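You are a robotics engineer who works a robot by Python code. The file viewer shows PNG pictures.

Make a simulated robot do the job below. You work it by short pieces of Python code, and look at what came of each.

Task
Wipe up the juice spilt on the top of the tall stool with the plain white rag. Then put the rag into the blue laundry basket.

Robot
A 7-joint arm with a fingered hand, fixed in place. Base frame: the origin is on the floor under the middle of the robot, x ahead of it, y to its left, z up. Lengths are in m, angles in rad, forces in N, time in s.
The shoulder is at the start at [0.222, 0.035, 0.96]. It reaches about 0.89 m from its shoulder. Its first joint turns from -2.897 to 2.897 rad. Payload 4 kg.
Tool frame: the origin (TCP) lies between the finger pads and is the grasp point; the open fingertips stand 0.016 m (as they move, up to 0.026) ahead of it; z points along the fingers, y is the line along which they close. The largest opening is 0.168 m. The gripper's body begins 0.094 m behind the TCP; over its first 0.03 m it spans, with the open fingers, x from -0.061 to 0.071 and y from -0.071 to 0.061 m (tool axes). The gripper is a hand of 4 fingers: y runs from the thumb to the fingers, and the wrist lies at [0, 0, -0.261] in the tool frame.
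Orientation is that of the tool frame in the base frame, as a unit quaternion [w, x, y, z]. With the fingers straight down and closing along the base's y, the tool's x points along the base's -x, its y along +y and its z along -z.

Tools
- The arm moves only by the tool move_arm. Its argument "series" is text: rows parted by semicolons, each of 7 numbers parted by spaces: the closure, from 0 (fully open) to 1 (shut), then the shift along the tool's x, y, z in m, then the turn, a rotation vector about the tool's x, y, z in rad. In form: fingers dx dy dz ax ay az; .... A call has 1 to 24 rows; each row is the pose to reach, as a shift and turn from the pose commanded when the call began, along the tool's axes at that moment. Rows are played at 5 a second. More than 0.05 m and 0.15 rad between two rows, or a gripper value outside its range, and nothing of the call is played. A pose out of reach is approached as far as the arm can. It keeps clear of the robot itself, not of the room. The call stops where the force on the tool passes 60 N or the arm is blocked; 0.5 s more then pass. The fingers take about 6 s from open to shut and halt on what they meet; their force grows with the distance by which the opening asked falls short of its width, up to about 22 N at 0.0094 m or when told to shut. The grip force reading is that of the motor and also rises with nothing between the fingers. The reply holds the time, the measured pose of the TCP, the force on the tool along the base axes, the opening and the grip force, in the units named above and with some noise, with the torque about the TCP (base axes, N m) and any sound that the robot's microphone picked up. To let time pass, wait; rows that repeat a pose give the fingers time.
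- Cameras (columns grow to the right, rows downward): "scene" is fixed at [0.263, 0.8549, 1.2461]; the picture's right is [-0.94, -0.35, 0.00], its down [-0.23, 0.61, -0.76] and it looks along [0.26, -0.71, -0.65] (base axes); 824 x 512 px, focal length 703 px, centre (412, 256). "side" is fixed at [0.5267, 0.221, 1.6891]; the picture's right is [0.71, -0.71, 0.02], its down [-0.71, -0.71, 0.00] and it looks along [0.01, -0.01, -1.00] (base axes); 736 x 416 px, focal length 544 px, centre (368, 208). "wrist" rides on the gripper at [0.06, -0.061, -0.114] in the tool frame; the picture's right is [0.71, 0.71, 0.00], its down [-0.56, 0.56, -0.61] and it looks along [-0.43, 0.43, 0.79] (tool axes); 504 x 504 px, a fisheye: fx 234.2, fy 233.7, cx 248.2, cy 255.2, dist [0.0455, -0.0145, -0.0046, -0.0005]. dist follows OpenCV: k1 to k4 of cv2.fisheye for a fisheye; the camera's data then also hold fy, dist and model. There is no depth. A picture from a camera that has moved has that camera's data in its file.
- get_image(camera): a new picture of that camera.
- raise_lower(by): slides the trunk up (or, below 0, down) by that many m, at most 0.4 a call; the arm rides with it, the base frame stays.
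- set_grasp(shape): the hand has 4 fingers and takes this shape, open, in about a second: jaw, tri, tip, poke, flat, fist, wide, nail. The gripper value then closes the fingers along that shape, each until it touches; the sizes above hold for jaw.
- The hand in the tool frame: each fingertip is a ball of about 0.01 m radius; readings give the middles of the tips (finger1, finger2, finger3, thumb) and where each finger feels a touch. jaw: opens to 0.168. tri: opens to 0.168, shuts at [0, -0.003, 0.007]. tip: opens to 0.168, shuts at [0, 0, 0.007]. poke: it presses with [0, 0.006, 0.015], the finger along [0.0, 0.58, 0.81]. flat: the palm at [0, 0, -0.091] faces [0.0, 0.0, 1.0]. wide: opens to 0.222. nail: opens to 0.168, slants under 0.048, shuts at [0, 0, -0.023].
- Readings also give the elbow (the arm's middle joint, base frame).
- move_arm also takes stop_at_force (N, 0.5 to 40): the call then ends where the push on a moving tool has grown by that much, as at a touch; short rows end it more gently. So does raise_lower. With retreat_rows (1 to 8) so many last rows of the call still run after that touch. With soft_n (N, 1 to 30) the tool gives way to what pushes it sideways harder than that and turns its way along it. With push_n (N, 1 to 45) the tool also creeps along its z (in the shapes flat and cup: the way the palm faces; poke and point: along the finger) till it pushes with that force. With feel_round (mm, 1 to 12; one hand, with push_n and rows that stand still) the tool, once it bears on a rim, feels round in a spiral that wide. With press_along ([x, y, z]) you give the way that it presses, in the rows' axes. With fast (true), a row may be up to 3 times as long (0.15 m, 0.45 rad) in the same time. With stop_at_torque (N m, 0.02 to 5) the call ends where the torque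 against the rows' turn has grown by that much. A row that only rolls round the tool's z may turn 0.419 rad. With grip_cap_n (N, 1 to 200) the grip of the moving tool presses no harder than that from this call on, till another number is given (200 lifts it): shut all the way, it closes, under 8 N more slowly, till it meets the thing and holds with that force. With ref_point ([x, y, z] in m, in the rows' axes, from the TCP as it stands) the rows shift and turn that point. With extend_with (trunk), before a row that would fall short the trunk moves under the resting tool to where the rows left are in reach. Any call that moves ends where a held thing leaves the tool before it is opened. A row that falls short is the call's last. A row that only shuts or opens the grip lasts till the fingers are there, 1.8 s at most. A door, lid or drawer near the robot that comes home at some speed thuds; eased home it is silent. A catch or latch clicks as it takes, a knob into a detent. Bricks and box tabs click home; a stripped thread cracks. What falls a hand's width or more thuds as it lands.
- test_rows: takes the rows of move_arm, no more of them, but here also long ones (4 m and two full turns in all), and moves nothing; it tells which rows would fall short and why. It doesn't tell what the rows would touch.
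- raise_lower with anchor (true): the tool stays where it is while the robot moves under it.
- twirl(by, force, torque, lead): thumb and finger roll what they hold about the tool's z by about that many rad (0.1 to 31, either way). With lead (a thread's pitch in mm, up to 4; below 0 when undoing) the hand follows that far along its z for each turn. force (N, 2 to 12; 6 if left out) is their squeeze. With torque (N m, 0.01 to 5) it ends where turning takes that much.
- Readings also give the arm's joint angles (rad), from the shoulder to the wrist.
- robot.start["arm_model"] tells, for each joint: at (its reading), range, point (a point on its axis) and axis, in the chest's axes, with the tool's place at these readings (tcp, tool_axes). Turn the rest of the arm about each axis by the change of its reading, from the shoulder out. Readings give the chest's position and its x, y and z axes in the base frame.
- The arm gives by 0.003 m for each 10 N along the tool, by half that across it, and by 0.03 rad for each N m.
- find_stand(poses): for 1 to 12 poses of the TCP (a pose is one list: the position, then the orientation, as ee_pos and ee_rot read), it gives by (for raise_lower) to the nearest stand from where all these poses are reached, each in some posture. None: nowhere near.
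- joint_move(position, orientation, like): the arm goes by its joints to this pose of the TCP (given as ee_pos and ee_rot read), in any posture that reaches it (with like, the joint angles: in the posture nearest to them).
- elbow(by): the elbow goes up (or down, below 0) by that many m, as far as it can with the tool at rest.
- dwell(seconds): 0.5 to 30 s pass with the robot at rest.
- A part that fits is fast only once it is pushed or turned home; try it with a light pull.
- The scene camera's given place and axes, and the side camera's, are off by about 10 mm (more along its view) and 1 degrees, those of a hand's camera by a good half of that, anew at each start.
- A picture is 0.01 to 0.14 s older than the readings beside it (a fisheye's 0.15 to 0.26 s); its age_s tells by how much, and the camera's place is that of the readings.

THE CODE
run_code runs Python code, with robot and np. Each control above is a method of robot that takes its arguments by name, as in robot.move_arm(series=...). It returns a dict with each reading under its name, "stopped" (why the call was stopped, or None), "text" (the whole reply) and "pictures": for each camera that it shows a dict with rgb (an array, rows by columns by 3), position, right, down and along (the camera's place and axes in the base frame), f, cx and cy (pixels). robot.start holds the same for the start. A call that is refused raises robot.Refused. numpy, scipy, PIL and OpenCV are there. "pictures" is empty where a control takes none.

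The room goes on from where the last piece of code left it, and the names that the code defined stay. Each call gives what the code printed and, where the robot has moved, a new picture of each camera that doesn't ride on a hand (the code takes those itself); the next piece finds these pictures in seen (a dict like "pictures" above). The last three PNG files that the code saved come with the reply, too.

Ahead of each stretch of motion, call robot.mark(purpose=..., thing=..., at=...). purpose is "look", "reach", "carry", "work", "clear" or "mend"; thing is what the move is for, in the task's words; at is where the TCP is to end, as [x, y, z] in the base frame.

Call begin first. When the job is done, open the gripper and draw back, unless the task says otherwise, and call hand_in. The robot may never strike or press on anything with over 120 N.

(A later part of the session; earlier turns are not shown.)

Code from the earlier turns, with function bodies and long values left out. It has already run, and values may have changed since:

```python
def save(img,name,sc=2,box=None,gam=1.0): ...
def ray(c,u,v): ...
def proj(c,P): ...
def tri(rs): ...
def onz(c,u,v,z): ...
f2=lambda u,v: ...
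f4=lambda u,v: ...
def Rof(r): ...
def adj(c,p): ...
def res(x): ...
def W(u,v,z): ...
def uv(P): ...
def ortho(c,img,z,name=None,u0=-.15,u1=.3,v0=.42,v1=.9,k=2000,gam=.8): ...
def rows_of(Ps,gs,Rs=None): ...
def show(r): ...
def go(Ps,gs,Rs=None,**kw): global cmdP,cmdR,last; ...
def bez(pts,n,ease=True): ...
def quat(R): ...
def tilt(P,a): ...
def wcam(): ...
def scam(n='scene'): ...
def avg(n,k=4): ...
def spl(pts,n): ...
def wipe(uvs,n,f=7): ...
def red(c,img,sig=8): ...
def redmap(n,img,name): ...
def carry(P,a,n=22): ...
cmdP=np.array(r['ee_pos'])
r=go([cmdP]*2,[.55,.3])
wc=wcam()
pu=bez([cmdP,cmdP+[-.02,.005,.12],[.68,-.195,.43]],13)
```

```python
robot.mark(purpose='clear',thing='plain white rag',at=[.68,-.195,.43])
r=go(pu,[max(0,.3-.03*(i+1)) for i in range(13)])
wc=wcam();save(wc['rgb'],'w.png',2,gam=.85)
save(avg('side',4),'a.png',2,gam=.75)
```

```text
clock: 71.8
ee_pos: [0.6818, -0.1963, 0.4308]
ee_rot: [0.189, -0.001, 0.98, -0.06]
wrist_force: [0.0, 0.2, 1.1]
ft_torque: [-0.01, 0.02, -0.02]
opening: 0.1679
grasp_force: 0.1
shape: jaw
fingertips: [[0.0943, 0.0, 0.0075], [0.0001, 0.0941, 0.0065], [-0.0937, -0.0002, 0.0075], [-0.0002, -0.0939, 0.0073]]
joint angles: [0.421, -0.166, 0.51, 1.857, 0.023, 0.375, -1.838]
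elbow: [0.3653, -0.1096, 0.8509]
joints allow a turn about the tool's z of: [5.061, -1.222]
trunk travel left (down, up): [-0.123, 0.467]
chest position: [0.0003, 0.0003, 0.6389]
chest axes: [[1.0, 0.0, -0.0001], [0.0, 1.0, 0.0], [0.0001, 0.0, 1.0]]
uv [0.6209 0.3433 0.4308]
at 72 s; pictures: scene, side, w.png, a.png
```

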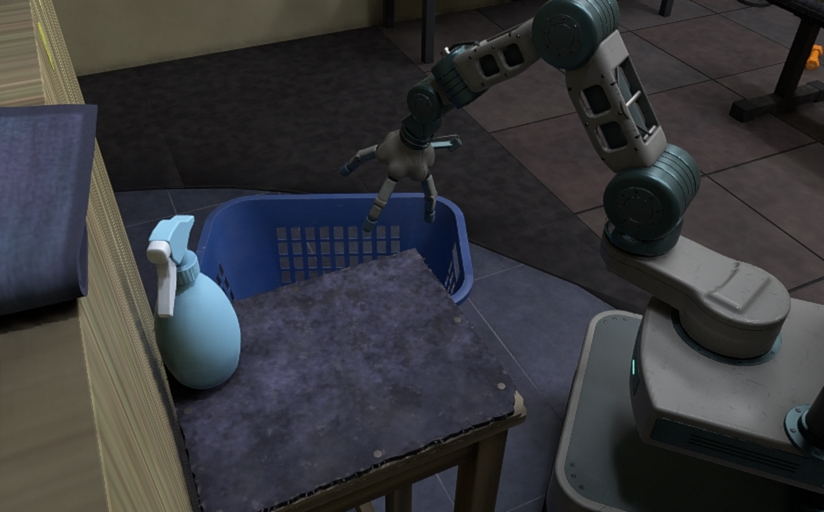

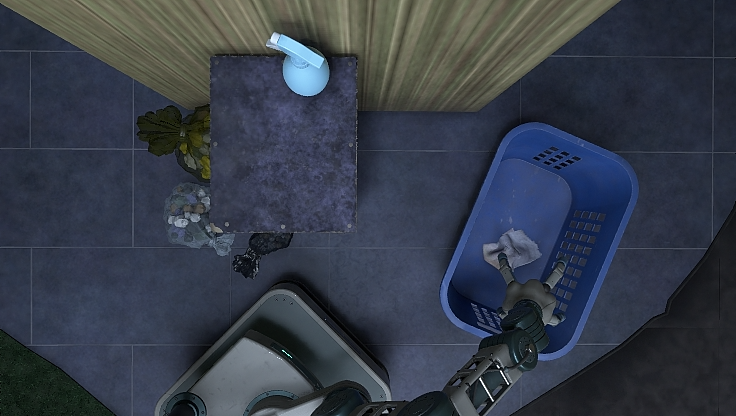

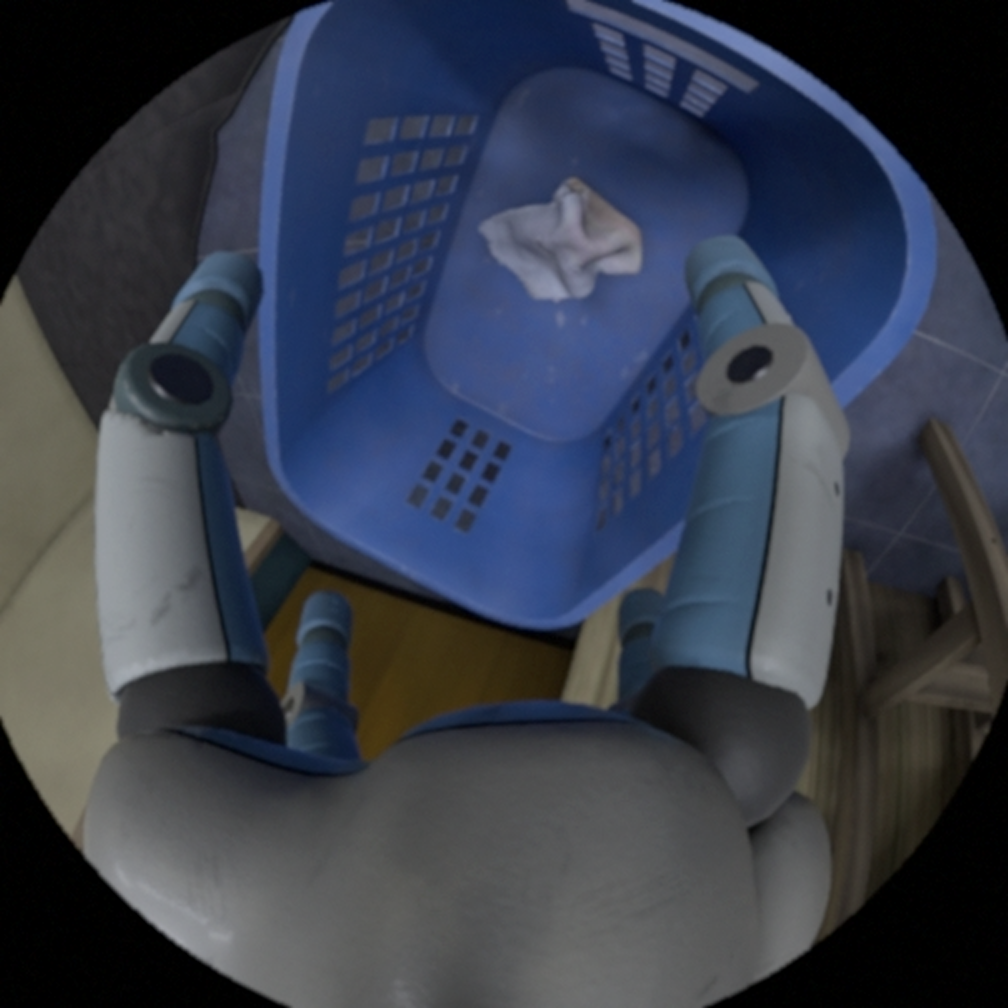

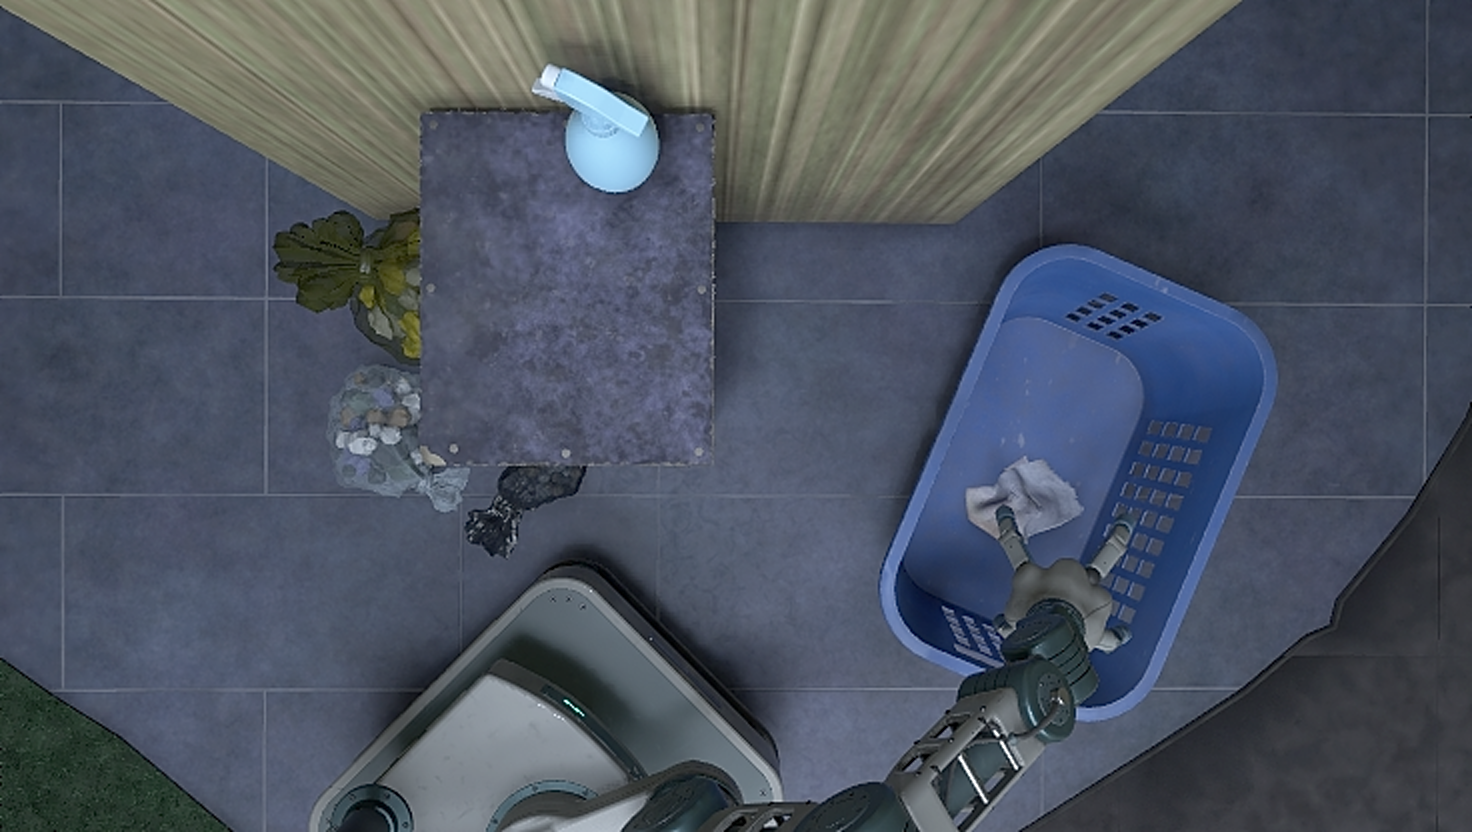

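Request:
hand_in()

```text
Handed in.
```

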